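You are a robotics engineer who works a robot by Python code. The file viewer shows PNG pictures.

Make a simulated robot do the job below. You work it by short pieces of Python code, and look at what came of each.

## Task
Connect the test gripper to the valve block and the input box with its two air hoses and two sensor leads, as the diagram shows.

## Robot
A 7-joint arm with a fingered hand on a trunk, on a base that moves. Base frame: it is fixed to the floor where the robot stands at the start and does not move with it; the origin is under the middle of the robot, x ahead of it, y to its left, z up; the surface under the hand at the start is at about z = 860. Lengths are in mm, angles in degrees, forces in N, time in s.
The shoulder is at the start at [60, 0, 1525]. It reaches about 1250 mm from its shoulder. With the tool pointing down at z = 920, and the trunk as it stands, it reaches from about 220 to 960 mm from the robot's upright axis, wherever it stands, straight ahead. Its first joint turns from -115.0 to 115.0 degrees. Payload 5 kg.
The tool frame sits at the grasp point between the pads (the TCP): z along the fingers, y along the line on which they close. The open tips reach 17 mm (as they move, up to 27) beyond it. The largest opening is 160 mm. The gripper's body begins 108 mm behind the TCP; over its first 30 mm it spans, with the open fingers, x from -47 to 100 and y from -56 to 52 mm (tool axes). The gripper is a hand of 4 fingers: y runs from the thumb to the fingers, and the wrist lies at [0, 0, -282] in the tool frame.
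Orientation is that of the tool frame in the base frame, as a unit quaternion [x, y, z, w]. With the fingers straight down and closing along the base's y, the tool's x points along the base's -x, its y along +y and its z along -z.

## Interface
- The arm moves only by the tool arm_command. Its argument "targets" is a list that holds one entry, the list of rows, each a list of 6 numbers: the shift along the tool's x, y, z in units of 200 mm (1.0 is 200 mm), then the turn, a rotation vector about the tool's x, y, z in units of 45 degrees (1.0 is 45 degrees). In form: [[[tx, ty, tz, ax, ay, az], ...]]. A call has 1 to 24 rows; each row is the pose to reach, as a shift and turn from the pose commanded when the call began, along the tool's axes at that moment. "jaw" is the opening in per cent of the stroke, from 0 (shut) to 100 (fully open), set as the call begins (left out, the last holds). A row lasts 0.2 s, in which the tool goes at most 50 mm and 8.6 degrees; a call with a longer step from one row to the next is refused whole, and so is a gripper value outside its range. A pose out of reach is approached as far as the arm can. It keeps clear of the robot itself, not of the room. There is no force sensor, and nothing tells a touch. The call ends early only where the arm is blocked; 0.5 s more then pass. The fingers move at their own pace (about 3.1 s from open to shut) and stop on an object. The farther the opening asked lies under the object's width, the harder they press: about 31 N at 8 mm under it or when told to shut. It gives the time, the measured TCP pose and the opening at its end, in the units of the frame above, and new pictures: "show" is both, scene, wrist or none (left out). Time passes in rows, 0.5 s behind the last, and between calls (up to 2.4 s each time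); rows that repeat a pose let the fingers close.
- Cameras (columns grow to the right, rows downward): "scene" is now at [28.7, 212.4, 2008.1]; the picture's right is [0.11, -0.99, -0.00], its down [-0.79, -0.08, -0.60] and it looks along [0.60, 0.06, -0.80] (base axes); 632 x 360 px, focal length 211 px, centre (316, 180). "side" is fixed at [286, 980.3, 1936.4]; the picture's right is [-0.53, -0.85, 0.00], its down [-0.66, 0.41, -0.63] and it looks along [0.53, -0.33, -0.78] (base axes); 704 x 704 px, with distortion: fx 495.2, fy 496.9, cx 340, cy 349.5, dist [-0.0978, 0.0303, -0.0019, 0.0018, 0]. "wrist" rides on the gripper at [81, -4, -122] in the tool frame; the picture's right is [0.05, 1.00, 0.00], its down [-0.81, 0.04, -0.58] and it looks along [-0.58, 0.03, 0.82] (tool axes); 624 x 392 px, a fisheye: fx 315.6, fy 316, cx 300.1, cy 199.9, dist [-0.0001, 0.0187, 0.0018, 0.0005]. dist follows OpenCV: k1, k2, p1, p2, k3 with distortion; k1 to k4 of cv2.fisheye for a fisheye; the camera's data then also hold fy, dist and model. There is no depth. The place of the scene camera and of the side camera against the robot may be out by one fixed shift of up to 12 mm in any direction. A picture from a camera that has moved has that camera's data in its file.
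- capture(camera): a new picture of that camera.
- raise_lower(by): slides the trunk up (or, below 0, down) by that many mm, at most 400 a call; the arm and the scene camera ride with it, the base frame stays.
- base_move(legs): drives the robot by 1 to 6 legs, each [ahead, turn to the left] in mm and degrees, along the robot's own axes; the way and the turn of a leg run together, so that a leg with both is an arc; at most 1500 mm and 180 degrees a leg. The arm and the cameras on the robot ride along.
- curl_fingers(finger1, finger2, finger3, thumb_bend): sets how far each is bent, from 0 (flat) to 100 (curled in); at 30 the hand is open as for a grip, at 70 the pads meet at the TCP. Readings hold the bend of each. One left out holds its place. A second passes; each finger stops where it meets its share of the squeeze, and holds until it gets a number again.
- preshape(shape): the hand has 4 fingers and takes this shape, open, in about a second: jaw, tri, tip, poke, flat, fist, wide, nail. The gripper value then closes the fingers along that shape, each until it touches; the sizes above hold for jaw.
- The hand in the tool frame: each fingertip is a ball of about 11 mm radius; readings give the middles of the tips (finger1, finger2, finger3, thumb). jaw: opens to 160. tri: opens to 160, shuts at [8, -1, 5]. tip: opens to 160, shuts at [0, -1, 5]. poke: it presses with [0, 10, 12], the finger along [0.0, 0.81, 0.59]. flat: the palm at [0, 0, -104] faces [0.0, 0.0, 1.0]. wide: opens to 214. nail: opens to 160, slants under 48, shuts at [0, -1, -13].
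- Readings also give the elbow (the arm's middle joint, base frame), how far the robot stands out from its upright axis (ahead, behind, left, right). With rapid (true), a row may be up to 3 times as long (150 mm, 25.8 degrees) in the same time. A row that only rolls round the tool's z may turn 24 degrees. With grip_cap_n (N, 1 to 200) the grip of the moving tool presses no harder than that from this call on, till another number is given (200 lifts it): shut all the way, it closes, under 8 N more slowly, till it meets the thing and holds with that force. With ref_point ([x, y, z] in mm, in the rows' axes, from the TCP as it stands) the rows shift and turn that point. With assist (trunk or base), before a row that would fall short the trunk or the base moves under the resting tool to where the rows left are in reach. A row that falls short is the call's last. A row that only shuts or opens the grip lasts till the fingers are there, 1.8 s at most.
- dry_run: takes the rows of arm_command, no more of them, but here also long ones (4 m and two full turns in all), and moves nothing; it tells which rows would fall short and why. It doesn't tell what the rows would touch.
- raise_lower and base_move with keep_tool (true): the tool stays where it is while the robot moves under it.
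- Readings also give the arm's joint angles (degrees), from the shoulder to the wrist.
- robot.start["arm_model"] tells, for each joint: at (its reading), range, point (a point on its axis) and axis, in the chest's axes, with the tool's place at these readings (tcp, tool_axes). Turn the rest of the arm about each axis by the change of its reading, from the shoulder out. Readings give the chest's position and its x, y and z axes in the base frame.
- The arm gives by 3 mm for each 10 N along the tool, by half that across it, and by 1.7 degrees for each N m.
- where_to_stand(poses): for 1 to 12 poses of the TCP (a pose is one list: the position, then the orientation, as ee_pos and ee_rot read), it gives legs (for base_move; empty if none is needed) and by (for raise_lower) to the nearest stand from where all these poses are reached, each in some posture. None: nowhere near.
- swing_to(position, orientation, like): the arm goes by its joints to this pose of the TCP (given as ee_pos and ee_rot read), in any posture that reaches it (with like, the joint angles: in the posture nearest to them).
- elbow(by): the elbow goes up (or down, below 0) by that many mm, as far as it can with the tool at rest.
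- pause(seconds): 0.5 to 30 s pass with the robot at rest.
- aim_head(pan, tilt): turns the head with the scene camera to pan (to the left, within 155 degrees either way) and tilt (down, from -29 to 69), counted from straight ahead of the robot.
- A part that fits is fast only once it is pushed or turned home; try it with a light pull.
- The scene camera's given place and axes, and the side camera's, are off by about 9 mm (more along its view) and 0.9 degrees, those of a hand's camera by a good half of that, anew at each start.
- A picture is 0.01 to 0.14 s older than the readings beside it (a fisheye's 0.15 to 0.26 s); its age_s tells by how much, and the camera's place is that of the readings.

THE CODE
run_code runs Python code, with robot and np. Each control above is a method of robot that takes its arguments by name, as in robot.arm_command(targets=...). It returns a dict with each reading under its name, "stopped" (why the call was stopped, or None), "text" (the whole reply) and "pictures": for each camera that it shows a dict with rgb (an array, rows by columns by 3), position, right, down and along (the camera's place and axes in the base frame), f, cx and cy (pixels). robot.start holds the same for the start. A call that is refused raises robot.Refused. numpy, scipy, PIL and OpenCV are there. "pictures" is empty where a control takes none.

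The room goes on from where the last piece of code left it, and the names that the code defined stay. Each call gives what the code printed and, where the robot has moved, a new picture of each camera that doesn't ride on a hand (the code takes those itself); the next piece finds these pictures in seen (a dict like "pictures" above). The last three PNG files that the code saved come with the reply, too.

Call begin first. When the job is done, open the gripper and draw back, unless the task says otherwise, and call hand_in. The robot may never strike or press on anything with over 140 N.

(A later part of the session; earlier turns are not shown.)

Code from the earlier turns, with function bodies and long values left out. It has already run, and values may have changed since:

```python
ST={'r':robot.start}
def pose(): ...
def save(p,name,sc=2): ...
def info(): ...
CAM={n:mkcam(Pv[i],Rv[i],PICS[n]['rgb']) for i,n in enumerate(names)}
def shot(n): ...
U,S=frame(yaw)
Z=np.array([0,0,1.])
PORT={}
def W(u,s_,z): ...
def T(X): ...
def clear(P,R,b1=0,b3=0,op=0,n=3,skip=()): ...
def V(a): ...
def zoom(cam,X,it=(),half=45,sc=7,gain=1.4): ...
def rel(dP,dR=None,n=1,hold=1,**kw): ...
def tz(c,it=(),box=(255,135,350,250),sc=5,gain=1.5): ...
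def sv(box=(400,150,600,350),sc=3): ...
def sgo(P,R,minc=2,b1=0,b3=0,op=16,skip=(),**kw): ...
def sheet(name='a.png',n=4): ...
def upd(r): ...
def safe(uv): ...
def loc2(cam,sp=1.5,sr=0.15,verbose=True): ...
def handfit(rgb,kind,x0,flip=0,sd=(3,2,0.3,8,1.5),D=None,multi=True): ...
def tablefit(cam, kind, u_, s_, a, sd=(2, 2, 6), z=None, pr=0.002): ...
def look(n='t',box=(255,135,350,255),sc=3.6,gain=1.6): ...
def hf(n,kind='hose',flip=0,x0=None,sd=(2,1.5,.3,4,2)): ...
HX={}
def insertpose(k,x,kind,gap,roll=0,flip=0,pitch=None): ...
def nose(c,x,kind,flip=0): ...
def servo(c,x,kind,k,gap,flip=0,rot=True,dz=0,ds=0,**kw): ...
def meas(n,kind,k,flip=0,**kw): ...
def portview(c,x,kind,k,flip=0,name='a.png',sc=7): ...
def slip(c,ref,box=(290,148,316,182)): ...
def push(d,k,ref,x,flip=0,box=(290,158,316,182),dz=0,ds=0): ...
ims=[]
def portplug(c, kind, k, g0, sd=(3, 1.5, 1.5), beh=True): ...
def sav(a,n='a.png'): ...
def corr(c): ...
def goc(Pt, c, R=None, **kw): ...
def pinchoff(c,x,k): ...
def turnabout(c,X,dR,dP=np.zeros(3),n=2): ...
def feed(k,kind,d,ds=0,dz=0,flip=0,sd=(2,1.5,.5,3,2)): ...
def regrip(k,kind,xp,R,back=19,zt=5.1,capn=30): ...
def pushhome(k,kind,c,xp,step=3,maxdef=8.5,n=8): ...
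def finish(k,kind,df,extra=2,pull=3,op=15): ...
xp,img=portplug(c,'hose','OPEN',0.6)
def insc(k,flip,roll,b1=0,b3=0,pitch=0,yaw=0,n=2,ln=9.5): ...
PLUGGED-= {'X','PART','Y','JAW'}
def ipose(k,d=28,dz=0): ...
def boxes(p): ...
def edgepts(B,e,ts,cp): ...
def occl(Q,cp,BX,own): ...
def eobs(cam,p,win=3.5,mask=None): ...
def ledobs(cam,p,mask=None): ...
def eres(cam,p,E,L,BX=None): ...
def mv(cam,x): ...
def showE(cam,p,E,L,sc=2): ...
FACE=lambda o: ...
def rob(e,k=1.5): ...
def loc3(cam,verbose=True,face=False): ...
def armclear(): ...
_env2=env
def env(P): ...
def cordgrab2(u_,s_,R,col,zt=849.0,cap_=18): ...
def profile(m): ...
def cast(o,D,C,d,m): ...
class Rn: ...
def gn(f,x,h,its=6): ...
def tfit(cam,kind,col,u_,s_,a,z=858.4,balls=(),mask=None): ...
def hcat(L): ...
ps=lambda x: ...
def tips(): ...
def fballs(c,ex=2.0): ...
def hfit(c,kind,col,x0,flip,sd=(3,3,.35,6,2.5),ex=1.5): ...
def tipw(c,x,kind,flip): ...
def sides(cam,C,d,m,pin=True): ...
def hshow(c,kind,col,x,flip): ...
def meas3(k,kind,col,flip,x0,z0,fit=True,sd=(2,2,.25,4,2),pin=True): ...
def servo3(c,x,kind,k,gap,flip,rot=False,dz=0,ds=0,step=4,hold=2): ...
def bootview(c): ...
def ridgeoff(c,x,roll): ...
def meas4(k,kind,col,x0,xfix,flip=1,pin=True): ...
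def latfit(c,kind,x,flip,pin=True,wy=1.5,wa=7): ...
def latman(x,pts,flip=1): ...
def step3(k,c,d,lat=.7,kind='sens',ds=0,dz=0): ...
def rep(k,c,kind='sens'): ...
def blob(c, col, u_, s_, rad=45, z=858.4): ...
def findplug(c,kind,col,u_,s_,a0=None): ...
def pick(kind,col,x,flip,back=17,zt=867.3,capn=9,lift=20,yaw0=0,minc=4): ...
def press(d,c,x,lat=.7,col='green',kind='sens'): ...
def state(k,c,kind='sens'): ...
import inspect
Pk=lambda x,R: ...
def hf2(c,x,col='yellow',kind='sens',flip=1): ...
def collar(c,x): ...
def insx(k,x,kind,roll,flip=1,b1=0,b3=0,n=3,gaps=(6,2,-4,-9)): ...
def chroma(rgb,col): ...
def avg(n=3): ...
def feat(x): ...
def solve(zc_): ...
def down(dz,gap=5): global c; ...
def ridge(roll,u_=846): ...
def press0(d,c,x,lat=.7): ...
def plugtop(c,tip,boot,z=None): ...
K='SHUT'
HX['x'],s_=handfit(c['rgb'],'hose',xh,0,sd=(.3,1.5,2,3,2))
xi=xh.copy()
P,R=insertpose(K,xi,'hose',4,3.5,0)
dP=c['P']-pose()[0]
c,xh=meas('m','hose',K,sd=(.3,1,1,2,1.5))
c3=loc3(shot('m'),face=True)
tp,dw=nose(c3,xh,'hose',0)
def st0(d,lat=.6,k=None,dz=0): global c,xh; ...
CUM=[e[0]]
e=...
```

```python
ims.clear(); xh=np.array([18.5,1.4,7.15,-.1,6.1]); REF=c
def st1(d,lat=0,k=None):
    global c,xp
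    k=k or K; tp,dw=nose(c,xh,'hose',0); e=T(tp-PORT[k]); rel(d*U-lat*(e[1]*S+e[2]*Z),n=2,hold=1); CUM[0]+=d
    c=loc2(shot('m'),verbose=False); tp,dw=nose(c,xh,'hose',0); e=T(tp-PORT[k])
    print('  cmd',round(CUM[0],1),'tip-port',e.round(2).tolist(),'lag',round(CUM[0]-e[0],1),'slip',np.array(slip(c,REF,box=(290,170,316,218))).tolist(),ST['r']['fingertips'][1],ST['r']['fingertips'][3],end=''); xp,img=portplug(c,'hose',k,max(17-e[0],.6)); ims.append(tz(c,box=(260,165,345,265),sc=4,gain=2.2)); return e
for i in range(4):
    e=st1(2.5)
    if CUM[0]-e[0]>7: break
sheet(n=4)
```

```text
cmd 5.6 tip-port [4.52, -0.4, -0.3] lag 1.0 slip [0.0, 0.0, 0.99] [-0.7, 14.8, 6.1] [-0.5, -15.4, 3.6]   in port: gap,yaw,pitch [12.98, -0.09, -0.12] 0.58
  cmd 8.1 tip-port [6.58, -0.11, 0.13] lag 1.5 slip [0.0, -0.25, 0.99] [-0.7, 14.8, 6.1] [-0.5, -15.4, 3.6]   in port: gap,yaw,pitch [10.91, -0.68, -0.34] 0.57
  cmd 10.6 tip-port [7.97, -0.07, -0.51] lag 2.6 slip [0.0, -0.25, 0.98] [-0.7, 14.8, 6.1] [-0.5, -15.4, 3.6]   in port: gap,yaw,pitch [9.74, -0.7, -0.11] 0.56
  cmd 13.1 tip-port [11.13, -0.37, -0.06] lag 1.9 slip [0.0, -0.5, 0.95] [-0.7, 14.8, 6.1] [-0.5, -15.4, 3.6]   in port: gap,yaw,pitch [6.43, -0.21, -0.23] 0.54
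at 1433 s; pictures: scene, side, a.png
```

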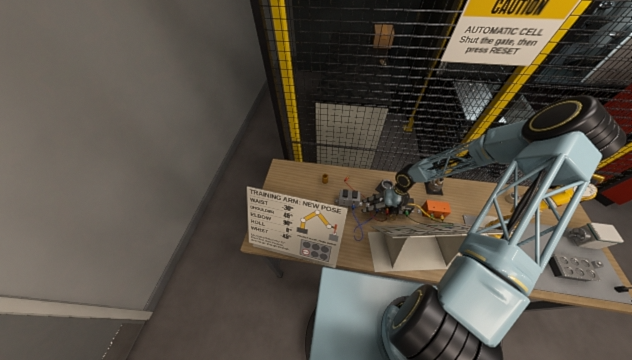

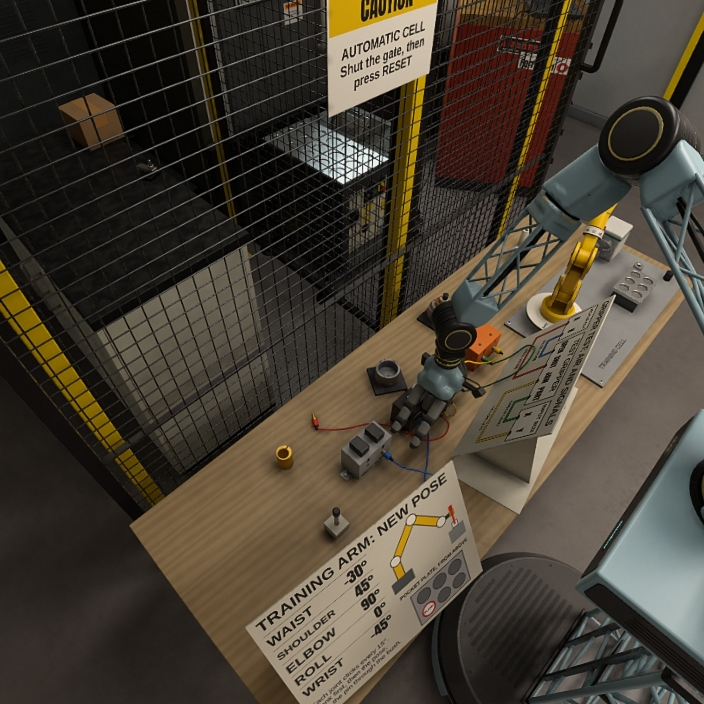

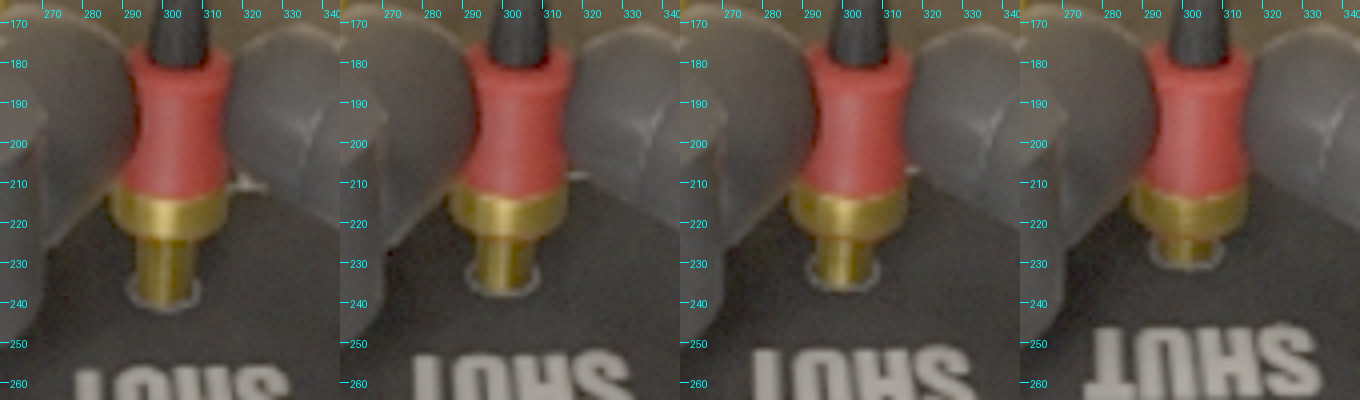

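```python
ims.clear()
for i in range(6):
    e=st1(2.3)
    if CUM[0]-e[0]>7: break
sheet(n=3); save(c,'b.png')
```

```text
cmd 15.4 tip-port [12.23, -0.16, -0.49] lag 3.1 slip [0.0, -1.0, 0.94] [-0.7, 14.8, 6.1] [-0.5, -15.4, 3.6]   in port: gap,yaw,pitch [5.7, -0.66, 0.19] 0.54
  cmd 17.7 tip-port [13.34, -0.01, -1.19] lag 4.3 slip [0.0, -1.25, 0.94] [-0.7, 14.8, 6.1] [-0.5, -15.4, 3.6]   in port: gap,yaw,pitch [5.18, -0.75, 0.22] 0.56
  cmd 20.0 tip-port [14.68, -0.22, -0.86] lag 5.3 slip [0.0, -1.75, 0.92] [-0.7, 14.8, 6.1] [-0.5, -15.4, 3.6]   in port: gap,yaw,pitch [3.83, -0.4, -0.24] 0.56
  cmd 22.3 tip-port [15.69, 0.03, -0.86] lag 6.6 slip [0.0, -1.5, 0.92] [-0.7, 14.8, 6.1] [-0.5, -15.4, 3.6]   in port: gap,yaw,pitch [2.76, -0.59, 0.13] 0.55
  cmd 24.6 tip-port [17.28, -0.24, -0.84] lag 7.3 slip [0.25, -1.5, 0.9] [-0.7, 14.8, 6.1] [-0.5, -15.4, 3.6]   in port: gap,yaw,pitch [1.3, -0.51, -0.21] 0.55
at 1437 s; pictures: scene, side, a.png, b.png
```

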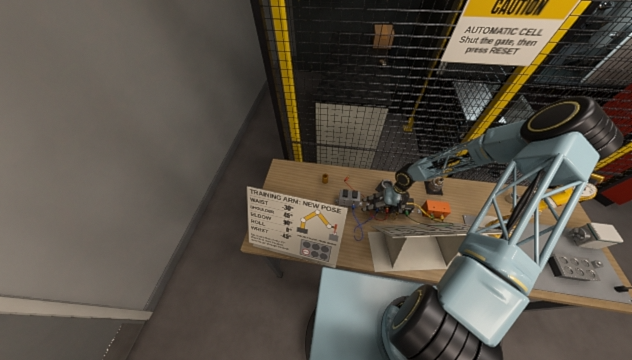

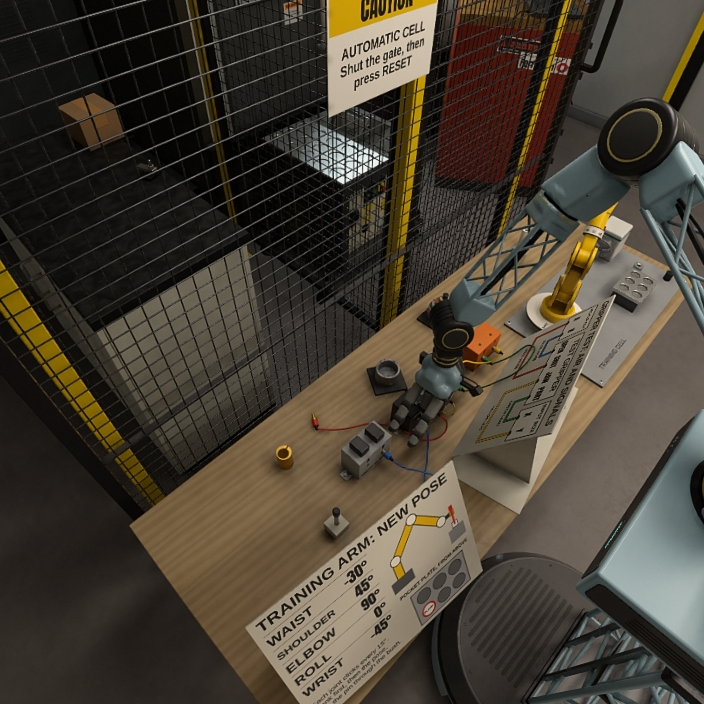

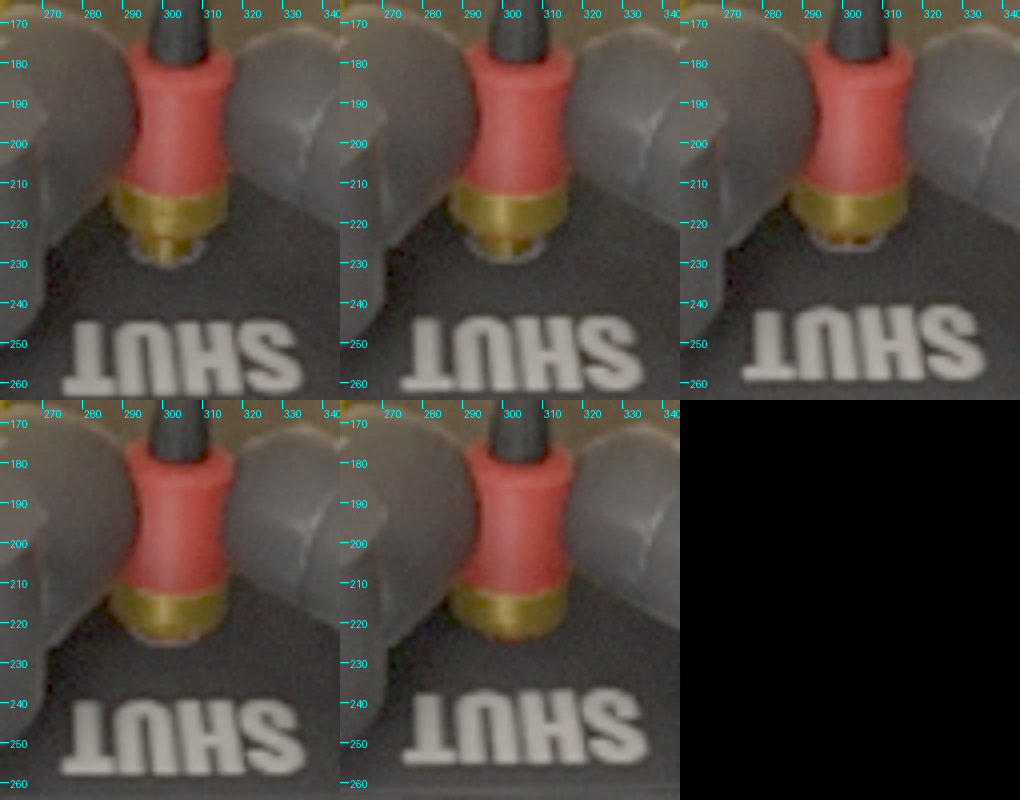

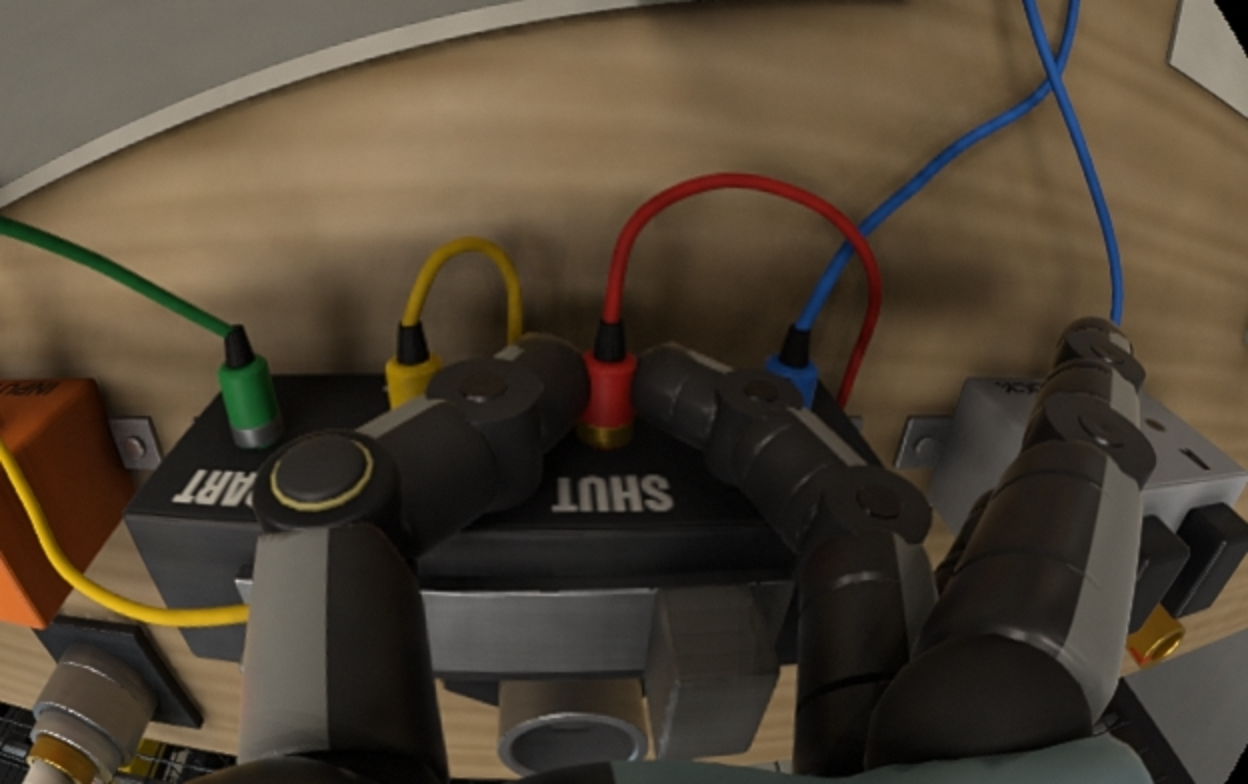

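```python
ims.clear()
e=st1(1.6)
if xp[0]>0.75 or True: e=st1(1.2)
sheet(n=3)
```

```text
cmd 26.2 tip-port [17.6, -0.31, -0.84] lag 8.6 slip [0.25, -1.5, 0.9] [-0.7, 14.8, 6.1] [-0.5, -15.4, 3.6]   in port: gap,yaw,pitch [0.89, -0.62, -0.13] 0.54
  cmd 27.4 tip-port [18.12, -0.36, -0.93] lag 9.2 slip [0.25, -1.5, 0.89] [-0.7, 14.8, 6.1] [-0.5, -15.4, 3.6]   in port: gap,yaw,pitch [0.55, -0.59, -0.24] 0.56
at 1439 s; pictures: scene, side, a.png
```

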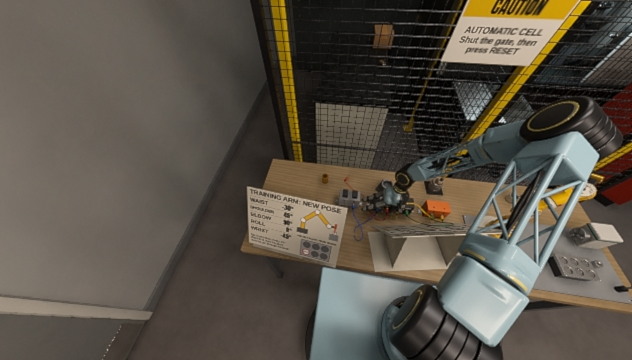

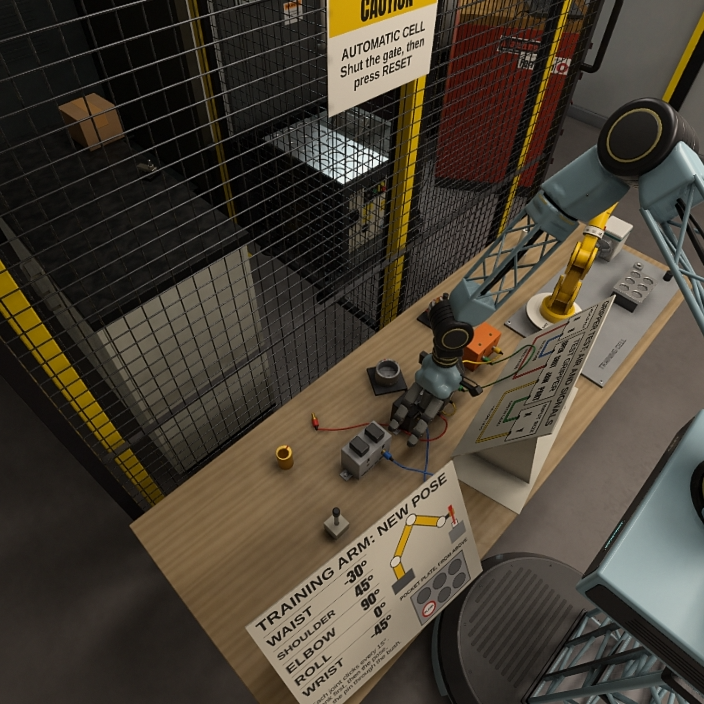

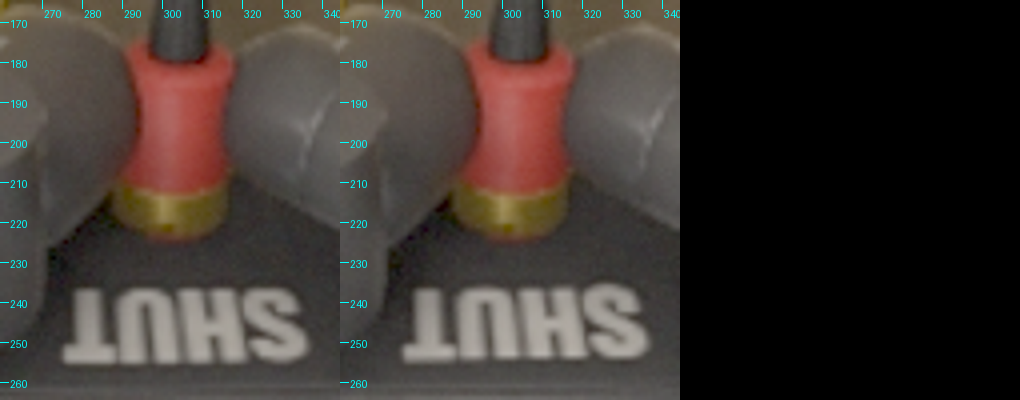

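```python
ims.clear()
for d in (-5,-4.5,-3,11.5,-8.5): e=st1(d)
sheet(n=5)
```

```text
cmd 22.4 tip-port [17.83, -0.32, -0.79] lag 4.5 slip [0.25, -1.25, 0.9] [-0.7, 14.8, 6.1] [-0.5, -15.4, 3.6]   in port: gap,yaw,pitch [0.6, -0.72, 0.0] 0.54
  cmd 17.9 tip-port [17.37, -0.26, -0.71] lag 0.5 slip [0.25, -0.25, 0.91] [-0.7, 14.8, 6.1] [-0.5, -15.4, 3.6]   in port: gap,yaw,pitch [0.6, -0.79, -0.19] 0.54
  cmd 14.9 tip-port [16.98, -0.21, -0.49] lag -2.1 slip [0.25, 0.25, 0.91] [-0.7, 14.8, 6.1] [-0.5, -15.4, 3.6]   in port: gap,yaw,pitch [0.52, -0.68, -0.26] 0.55
  cmd 26.4 tip-port [17.28, -0.21, -0.78] lag 9.1 slip [0.25, -0.75, 0.9] [-0.7, 14.8, 6.1] [-0.5, -15.4, 3.6]   in port: gap,yaw,pitch [0.83, -0.54, -0.03] 0.55
  cmd 17.9 tip-port [17.11, -0.32, -0.6] lag 0.7 slip [0.25, -0.75, 0.9] [-0.7, 14.8, 6.1] [-0.5, -15.4, 3.6]   in port: gap,yaw,pitch [0.85, -0.54, -0.07] 0.54
at 1442 s; pictures: scene, side, a.png
```

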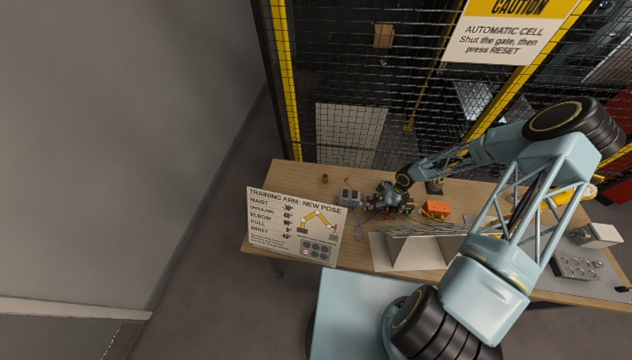

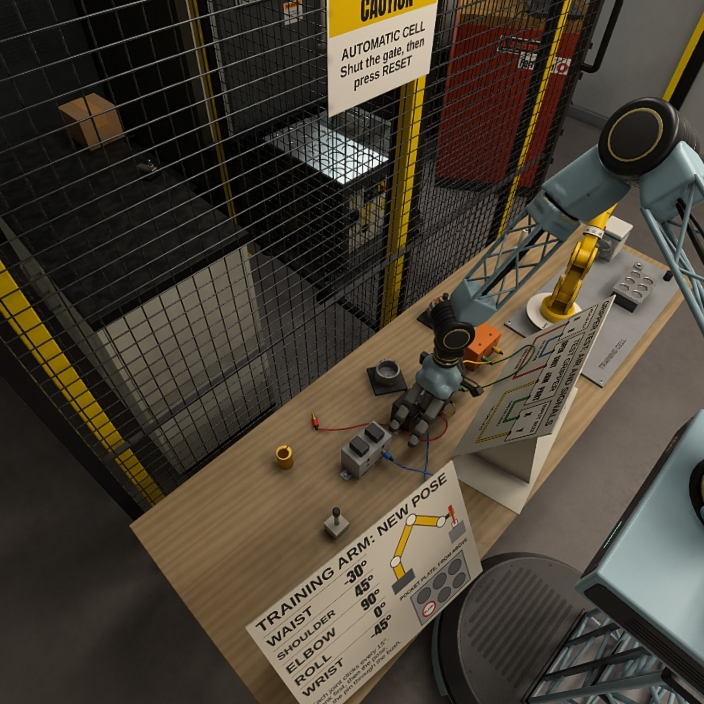

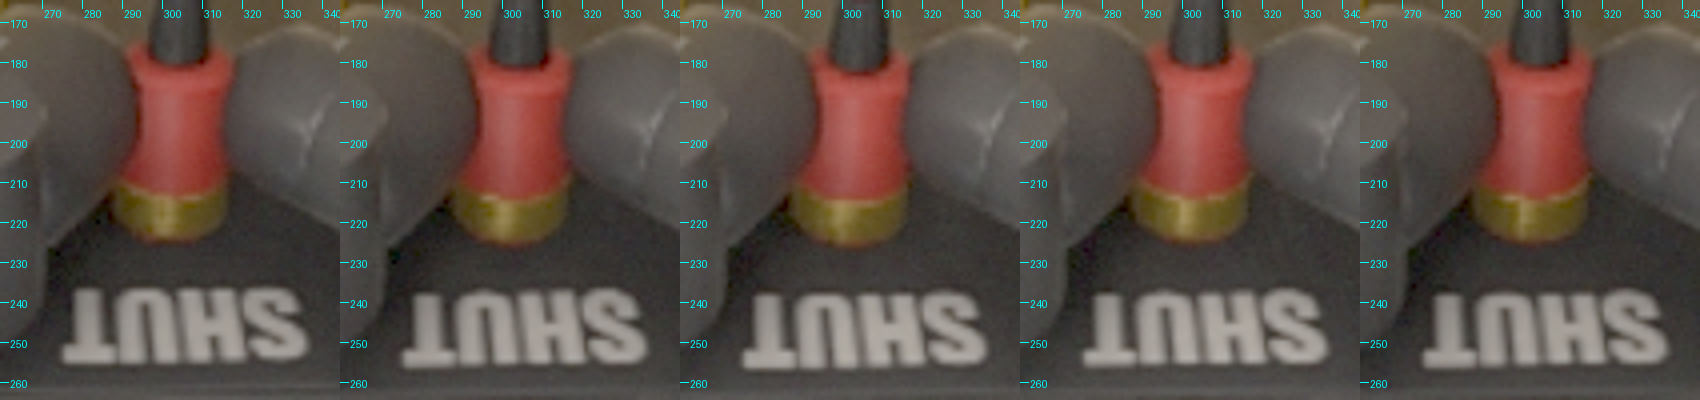

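```python
ims.clear(); R=pose()[1]
rel(1.8*R[:,1]-0.7*U,n=3,hold=2,jaw=13); c=loc2(look('r0'),verbose=False); xp,img=portplug(c,'hose',K,.6)
rel(-22*R[:,2]-5*U,n=4); rel(25*Z-10*U,n=3); PLUGGED.add('SHUT')
sgo(W(770,292,965),V(0),op=8,hold=2); c=loc2(avg()); save(c,'b.png'); L=[]
for k in ('SHUT','OPEN'): xp,img=portplug(c,'hose',k,.6); L.append(img)
sav(hcat(L))
```

```text
r0 1444.2 [791.9 267.3 899.2] 20.1 [0.7, 20.3, 6.6] [-0.2, -24.3, 5.0] [1.0, 65.0, 4.0, 65.0]
   in port: gap,yaw,pitch [0.75, -0.96, -0.26] 0.58
loc2 dP [ 0.9 -0.6 -0.6] sd [0.26, 0.29, 0.29] dR [-0.0, 0.0, -0.06] B_lab:0.5 JAW_lab:0.1 PART_lab:0.0 X_lab:0.5 vb:0.5 led2:1.7 t4:0.4
   in port: gap,yaw,pitch [0.33, -1.2, 0.2] 0.5
   in port: gap,yaw,pitch [0.08, -1.7, -0.45] 0.52
at 1448 s; pictures: scene, side, b.png, a.png
```

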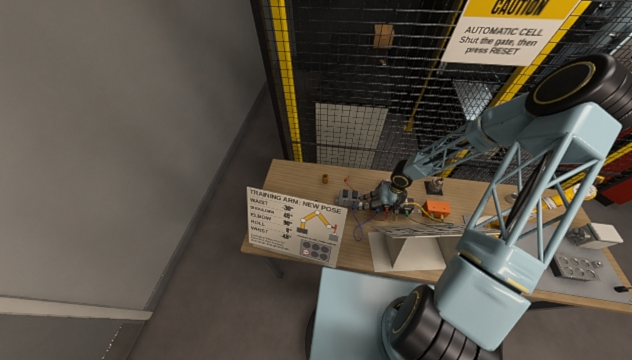

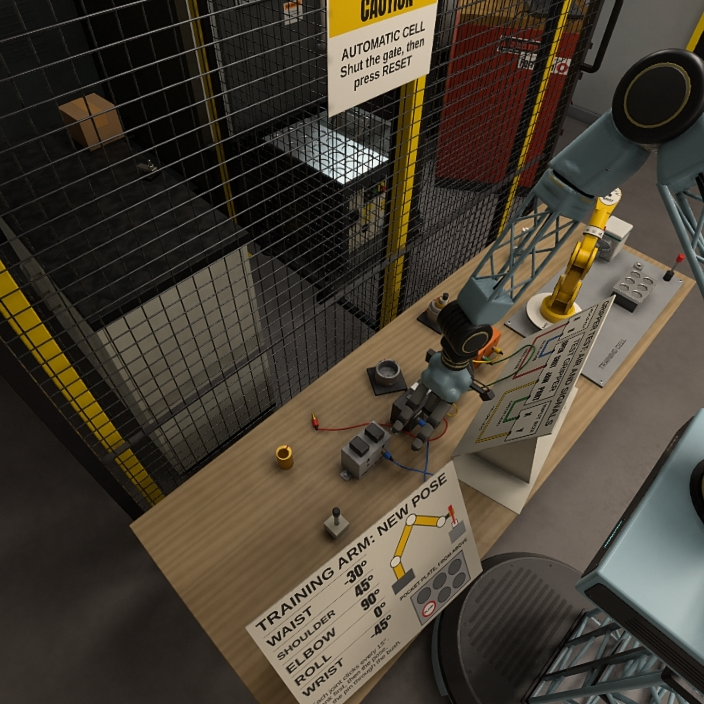

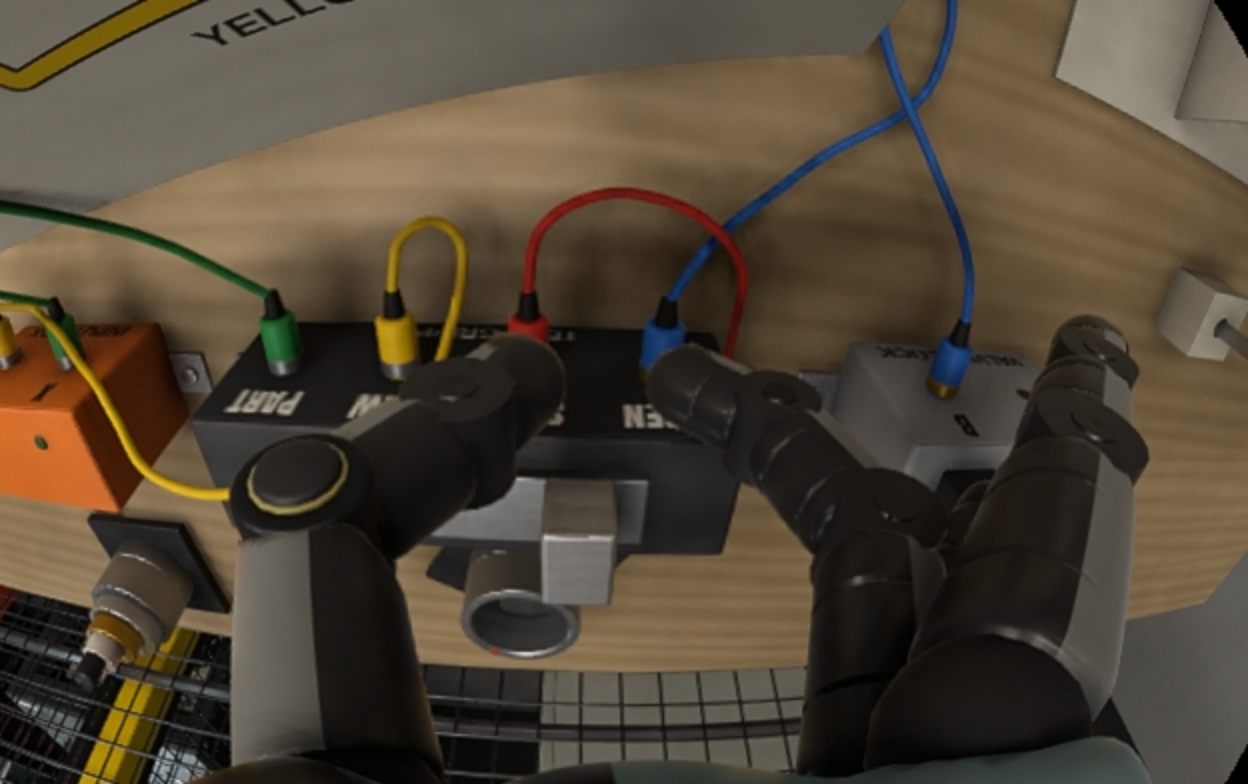

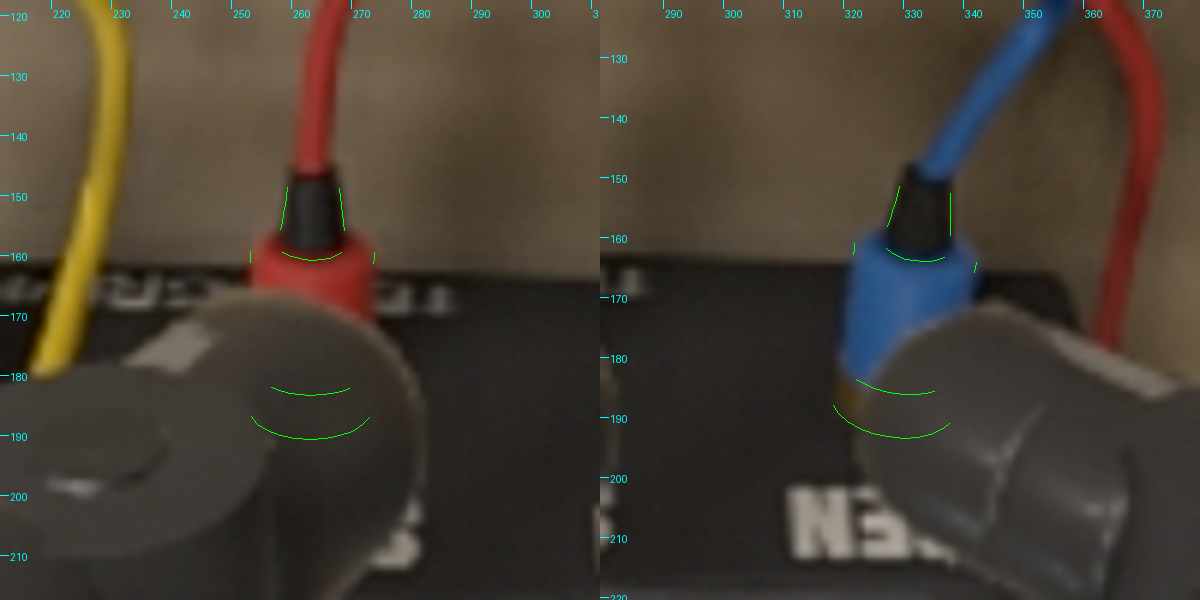

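```python
sgo(W(800,290,1030),V(0),op=8); sgo(W(815,260,1030),V(-90),op=8); sgo(W(803,265,990),V(-90),op=8,hold=2); c=loc3(avg()); save(c,'b.png'); L=[]
for k in ('SHUT','OPEN'): xp,img=portplug(c,'hose',k,.6); L.append(zoom(c,PORT[k]-10*U,half=25,sc=12,gain=2.2))
sav(hcat(L))
```

```text
loc3 dP [-0.9  1.   0.9] sd [0.18, 0.16, 0.25] dR [0.14, 0.07, -0.06] n 67 chi 1.1
   in port: gap,yaw,pitch [1.13, 0.03, 0.26] 0.68
   in port: gap,yaw,pitch [0.97, -0.66, -0.09] 0.73
at 1454 s; pictures: scene, side, b.png, a.png
```

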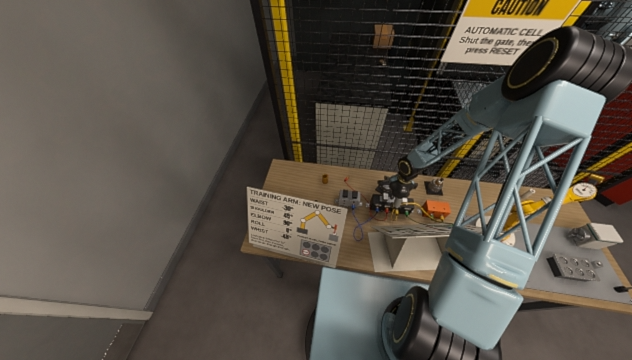

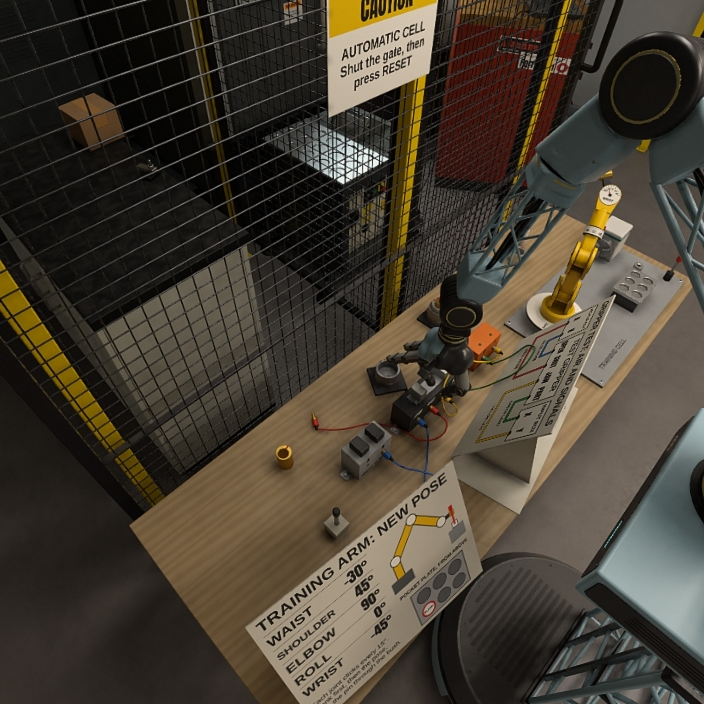

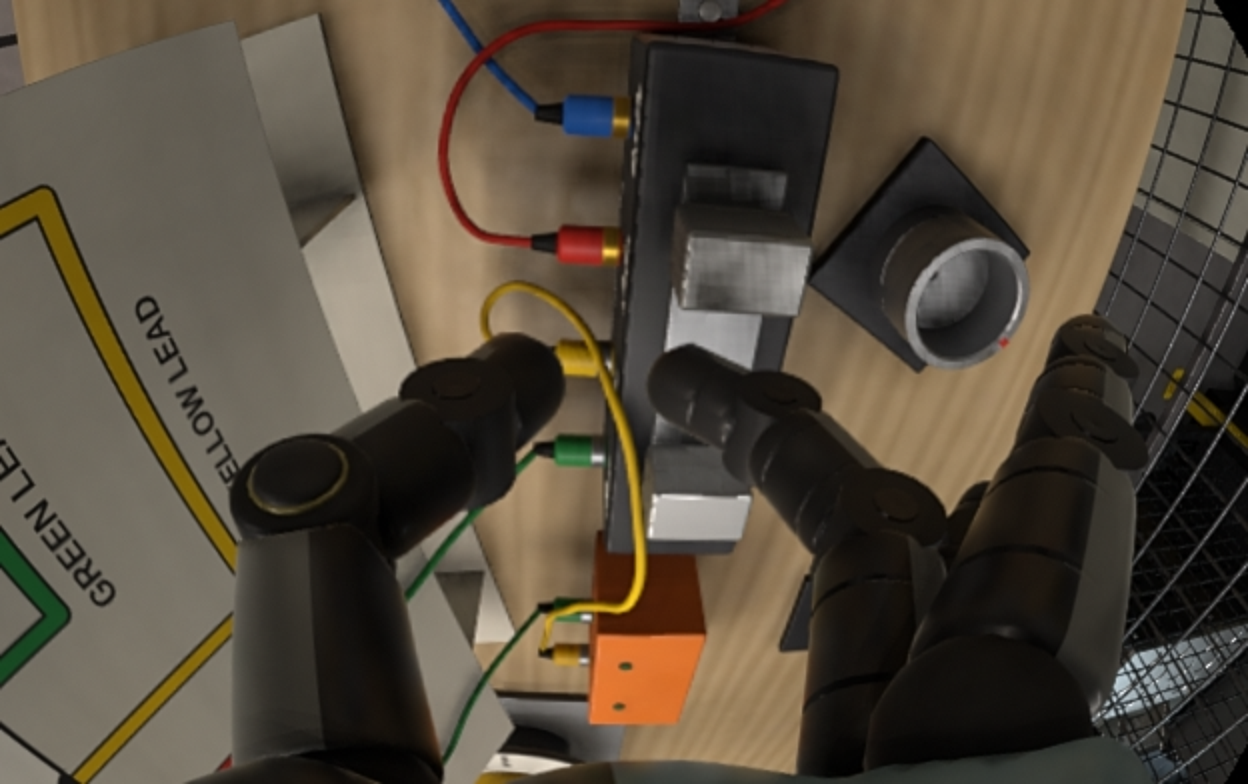

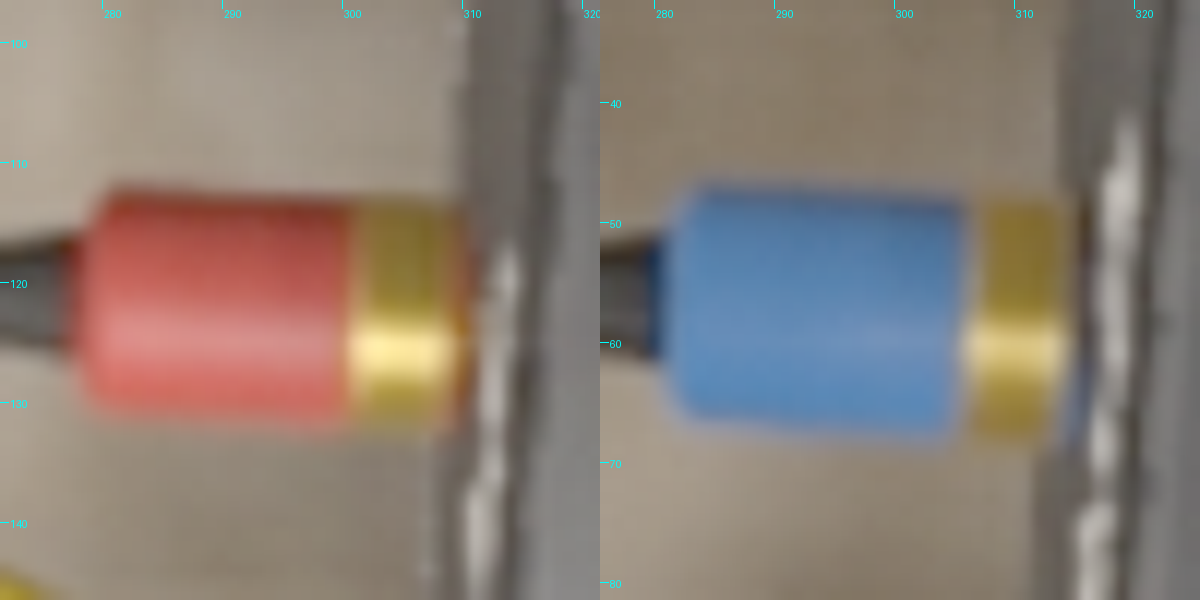

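```python
sgo(W(900,380,1060),V(-60),op=8,jaw=15); sgo(W(990,470,960),V(-30),op=8,hold=2); c=shot('v'); save(c,'b.png'); info()
x,im=findplug(c,'hose','red',995,475,-30); sav(im); R=V(x[2]); print(clear(Pk(x,R),R,op=8))
```

```text
pos [860.9, 674.9, 960.7] rot [0.153, 0.988, -0.001, -0.002] w 24.3 J [12.0, 69.0, 37.4, 86.2, -54.1, 44.5, -12.0] elbow [665.7, 396.6, 1555.7] base [130.1, 354.5, 12.2] chest [129.5, 356.1, 1408.0]
tfit [992.83, 493.16, -30.62] 58.7
[(20.0, 'table', 'f2'), (25.5, 'bush', 'f1'), (53.5, 'sol', 'cam')]
at 1458 s; pictures: scene, side, b.png, a.png
```

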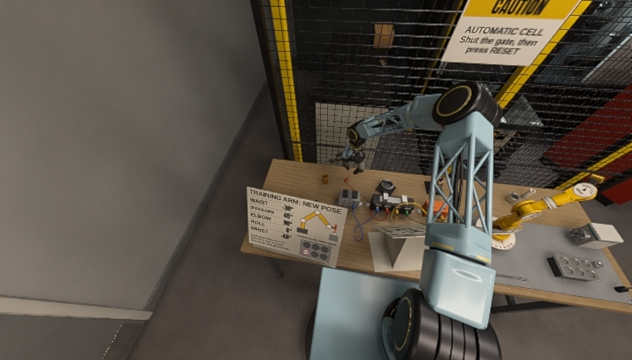

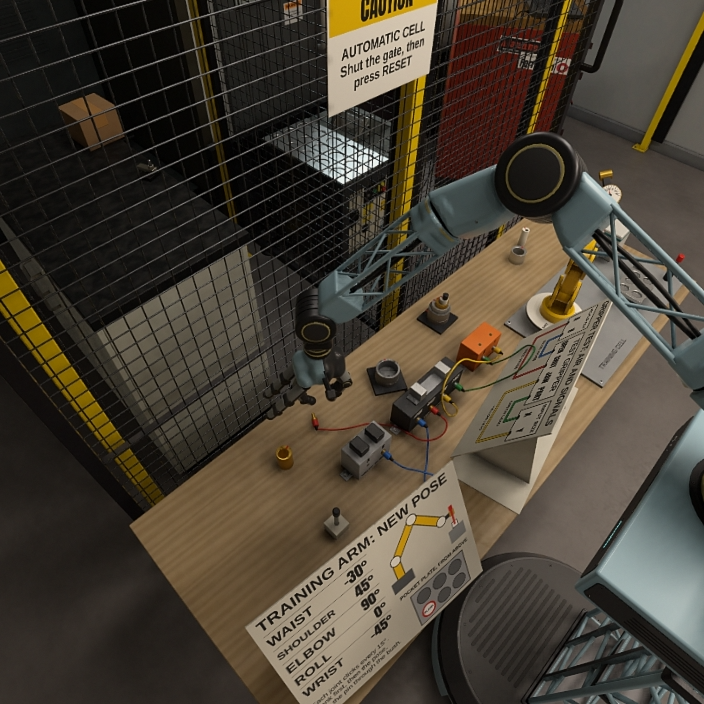

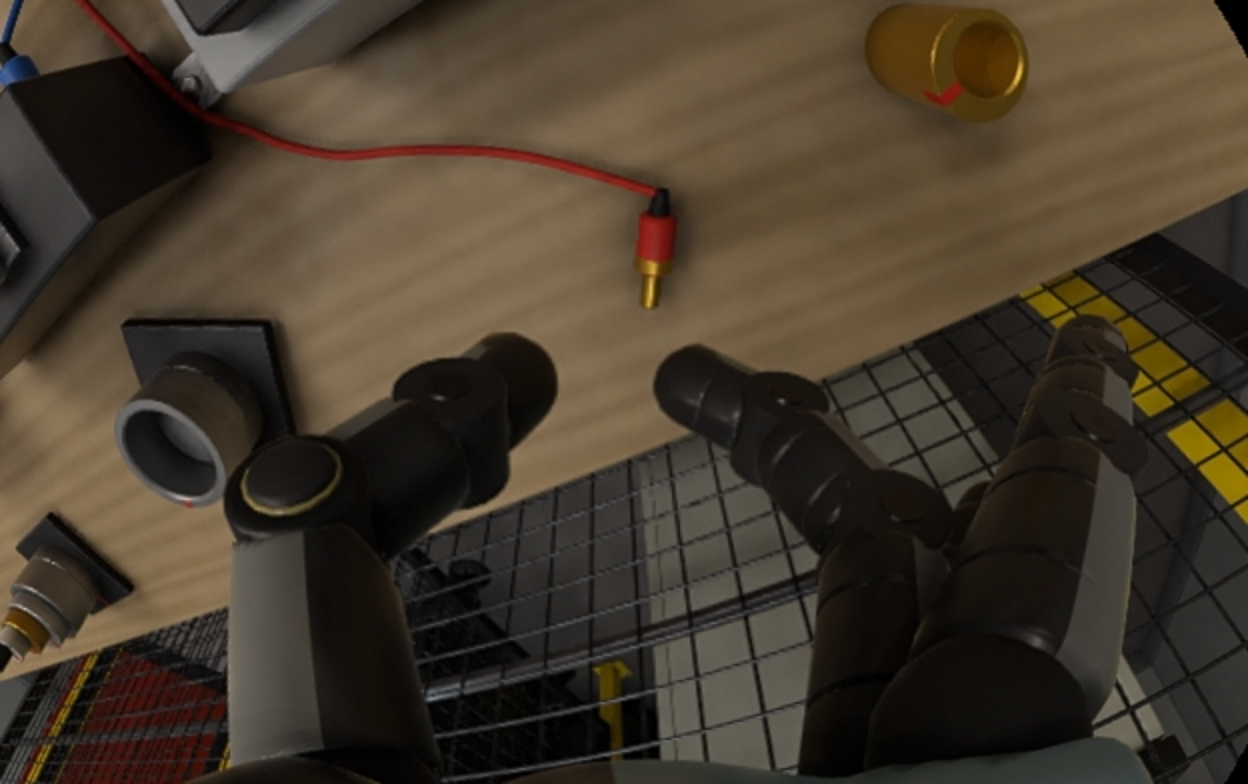

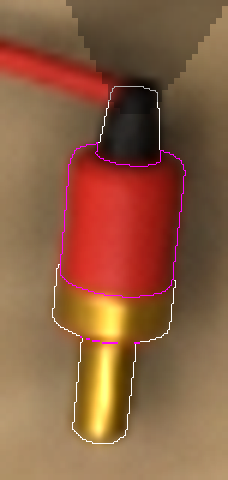

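```python
ims.clear(); x[2]=-33
c,xh=pick('hose','red',x,0,back=17.5); sheet(n=3)
xh,s_=handfit(c['rgb'],'hose',[18,-.5,11.5,0,1],0,sd=(2,1.5,.3,4,2)); print(xh,s_)
import re
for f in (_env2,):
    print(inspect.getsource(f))
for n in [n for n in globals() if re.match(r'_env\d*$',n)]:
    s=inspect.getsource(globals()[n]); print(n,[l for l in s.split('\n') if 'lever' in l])
```

```text
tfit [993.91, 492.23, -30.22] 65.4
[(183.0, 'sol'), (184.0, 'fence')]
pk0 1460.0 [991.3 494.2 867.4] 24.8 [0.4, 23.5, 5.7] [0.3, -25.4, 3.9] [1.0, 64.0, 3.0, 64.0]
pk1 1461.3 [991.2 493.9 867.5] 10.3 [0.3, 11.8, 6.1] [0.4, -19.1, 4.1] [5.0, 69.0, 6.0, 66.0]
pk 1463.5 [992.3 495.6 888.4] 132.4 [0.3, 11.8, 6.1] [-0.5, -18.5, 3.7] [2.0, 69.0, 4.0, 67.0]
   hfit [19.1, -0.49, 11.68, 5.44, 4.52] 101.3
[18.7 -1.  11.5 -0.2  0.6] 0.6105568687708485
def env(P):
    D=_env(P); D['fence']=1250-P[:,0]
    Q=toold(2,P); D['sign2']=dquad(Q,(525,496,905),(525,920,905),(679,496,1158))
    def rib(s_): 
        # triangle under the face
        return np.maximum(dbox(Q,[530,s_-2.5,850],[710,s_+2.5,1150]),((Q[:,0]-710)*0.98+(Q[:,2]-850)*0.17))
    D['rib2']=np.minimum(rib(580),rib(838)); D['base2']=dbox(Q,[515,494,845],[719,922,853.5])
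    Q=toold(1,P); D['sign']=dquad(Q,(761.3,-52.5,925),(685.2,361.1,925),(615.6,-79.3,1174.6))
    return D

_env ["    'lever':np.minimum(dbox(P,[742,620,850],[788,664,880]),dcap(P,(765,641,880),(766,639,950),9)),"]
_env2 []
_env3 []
at 1463 s; pictures: scene, side, a.png
```

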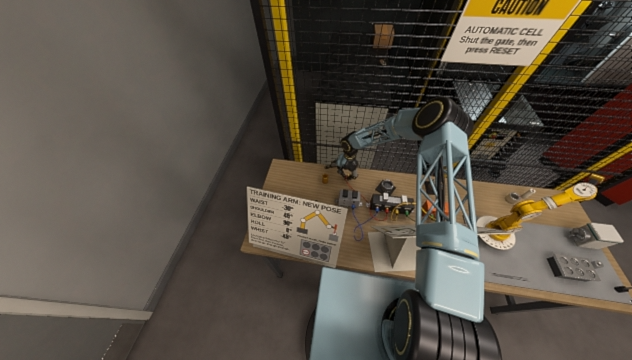

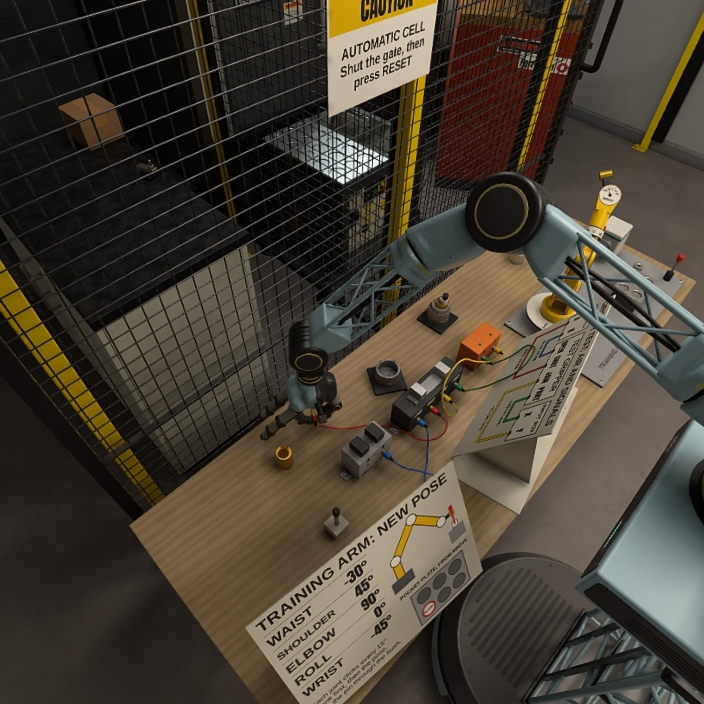

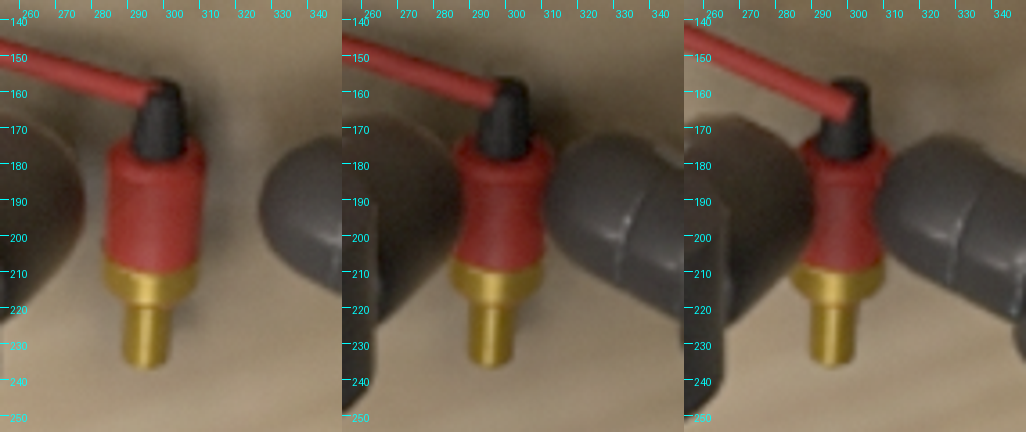

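```python
ims.clear(); L=[]; K='A'; box=(300,310,500,490); REF=c
sgo(W(965,470,980),V(-20),op=0,step=12)
upd(robot.curl_fingers(finger1=40)); upd(robot.curl_fingers(finger1=40)); print(ST['r']['bend']); c=look(); print(slip(c,REF,box=(284,195,308,236)))
sgo(W(870,440,1090),V(0),op=0,b1=40,step=12); L.append(sv(box,3))
sgo(W(770,460,1110),V(0),op=0,b1=40,step=12); L.append(sv(box,3))
sgo(W(765,490,1000),V(0),op=0,b1=40,step=12,hold=2); L.append(sv(box,3)); c=loc2(shot('lv1')); CAM['lv1']=c
sav(hcat(L)); save(c,'b.png'); info(); print(armclear())
```

```text
[26.0, 69.0, 13.0, 67.0]
t 1468.0 [964.9 468.4 979.4] 103.0 [0.3, 11.8, 6.1] [-0.5, -18.5, 3.7] [26.0, 69.0, 13.0, 67.0]
(np.float64(-0.25), np.float64(0.0), 0.98)
loc2 dP [-0.7 -0.6 -0.3] sd [0.47, 0.36, 0.53] dR [-0.05, -0.01, 0.06] OPEN_lab:0.1 SHUT_lab:0.2 JAW_lab:0.1 t2:0.5 sol2:0.2
pos [640.0, 645.5, 999.9] rot [-0.108, 0.994, -0.001, -0.002] w 100.7 J [12.0, 54.3, 36.8, 121.4, -71.4, 30.9, -9.8] elbow [613.9, 397.3, 1671.5] base [130.1, 354.5, 12.2] chest [127.9, 356.1, 1407.2]
[(103.0, 'rib2'), (106.0, 'sign2')]
at 1476 s; pictures: scene, side, a.png, b.png
```

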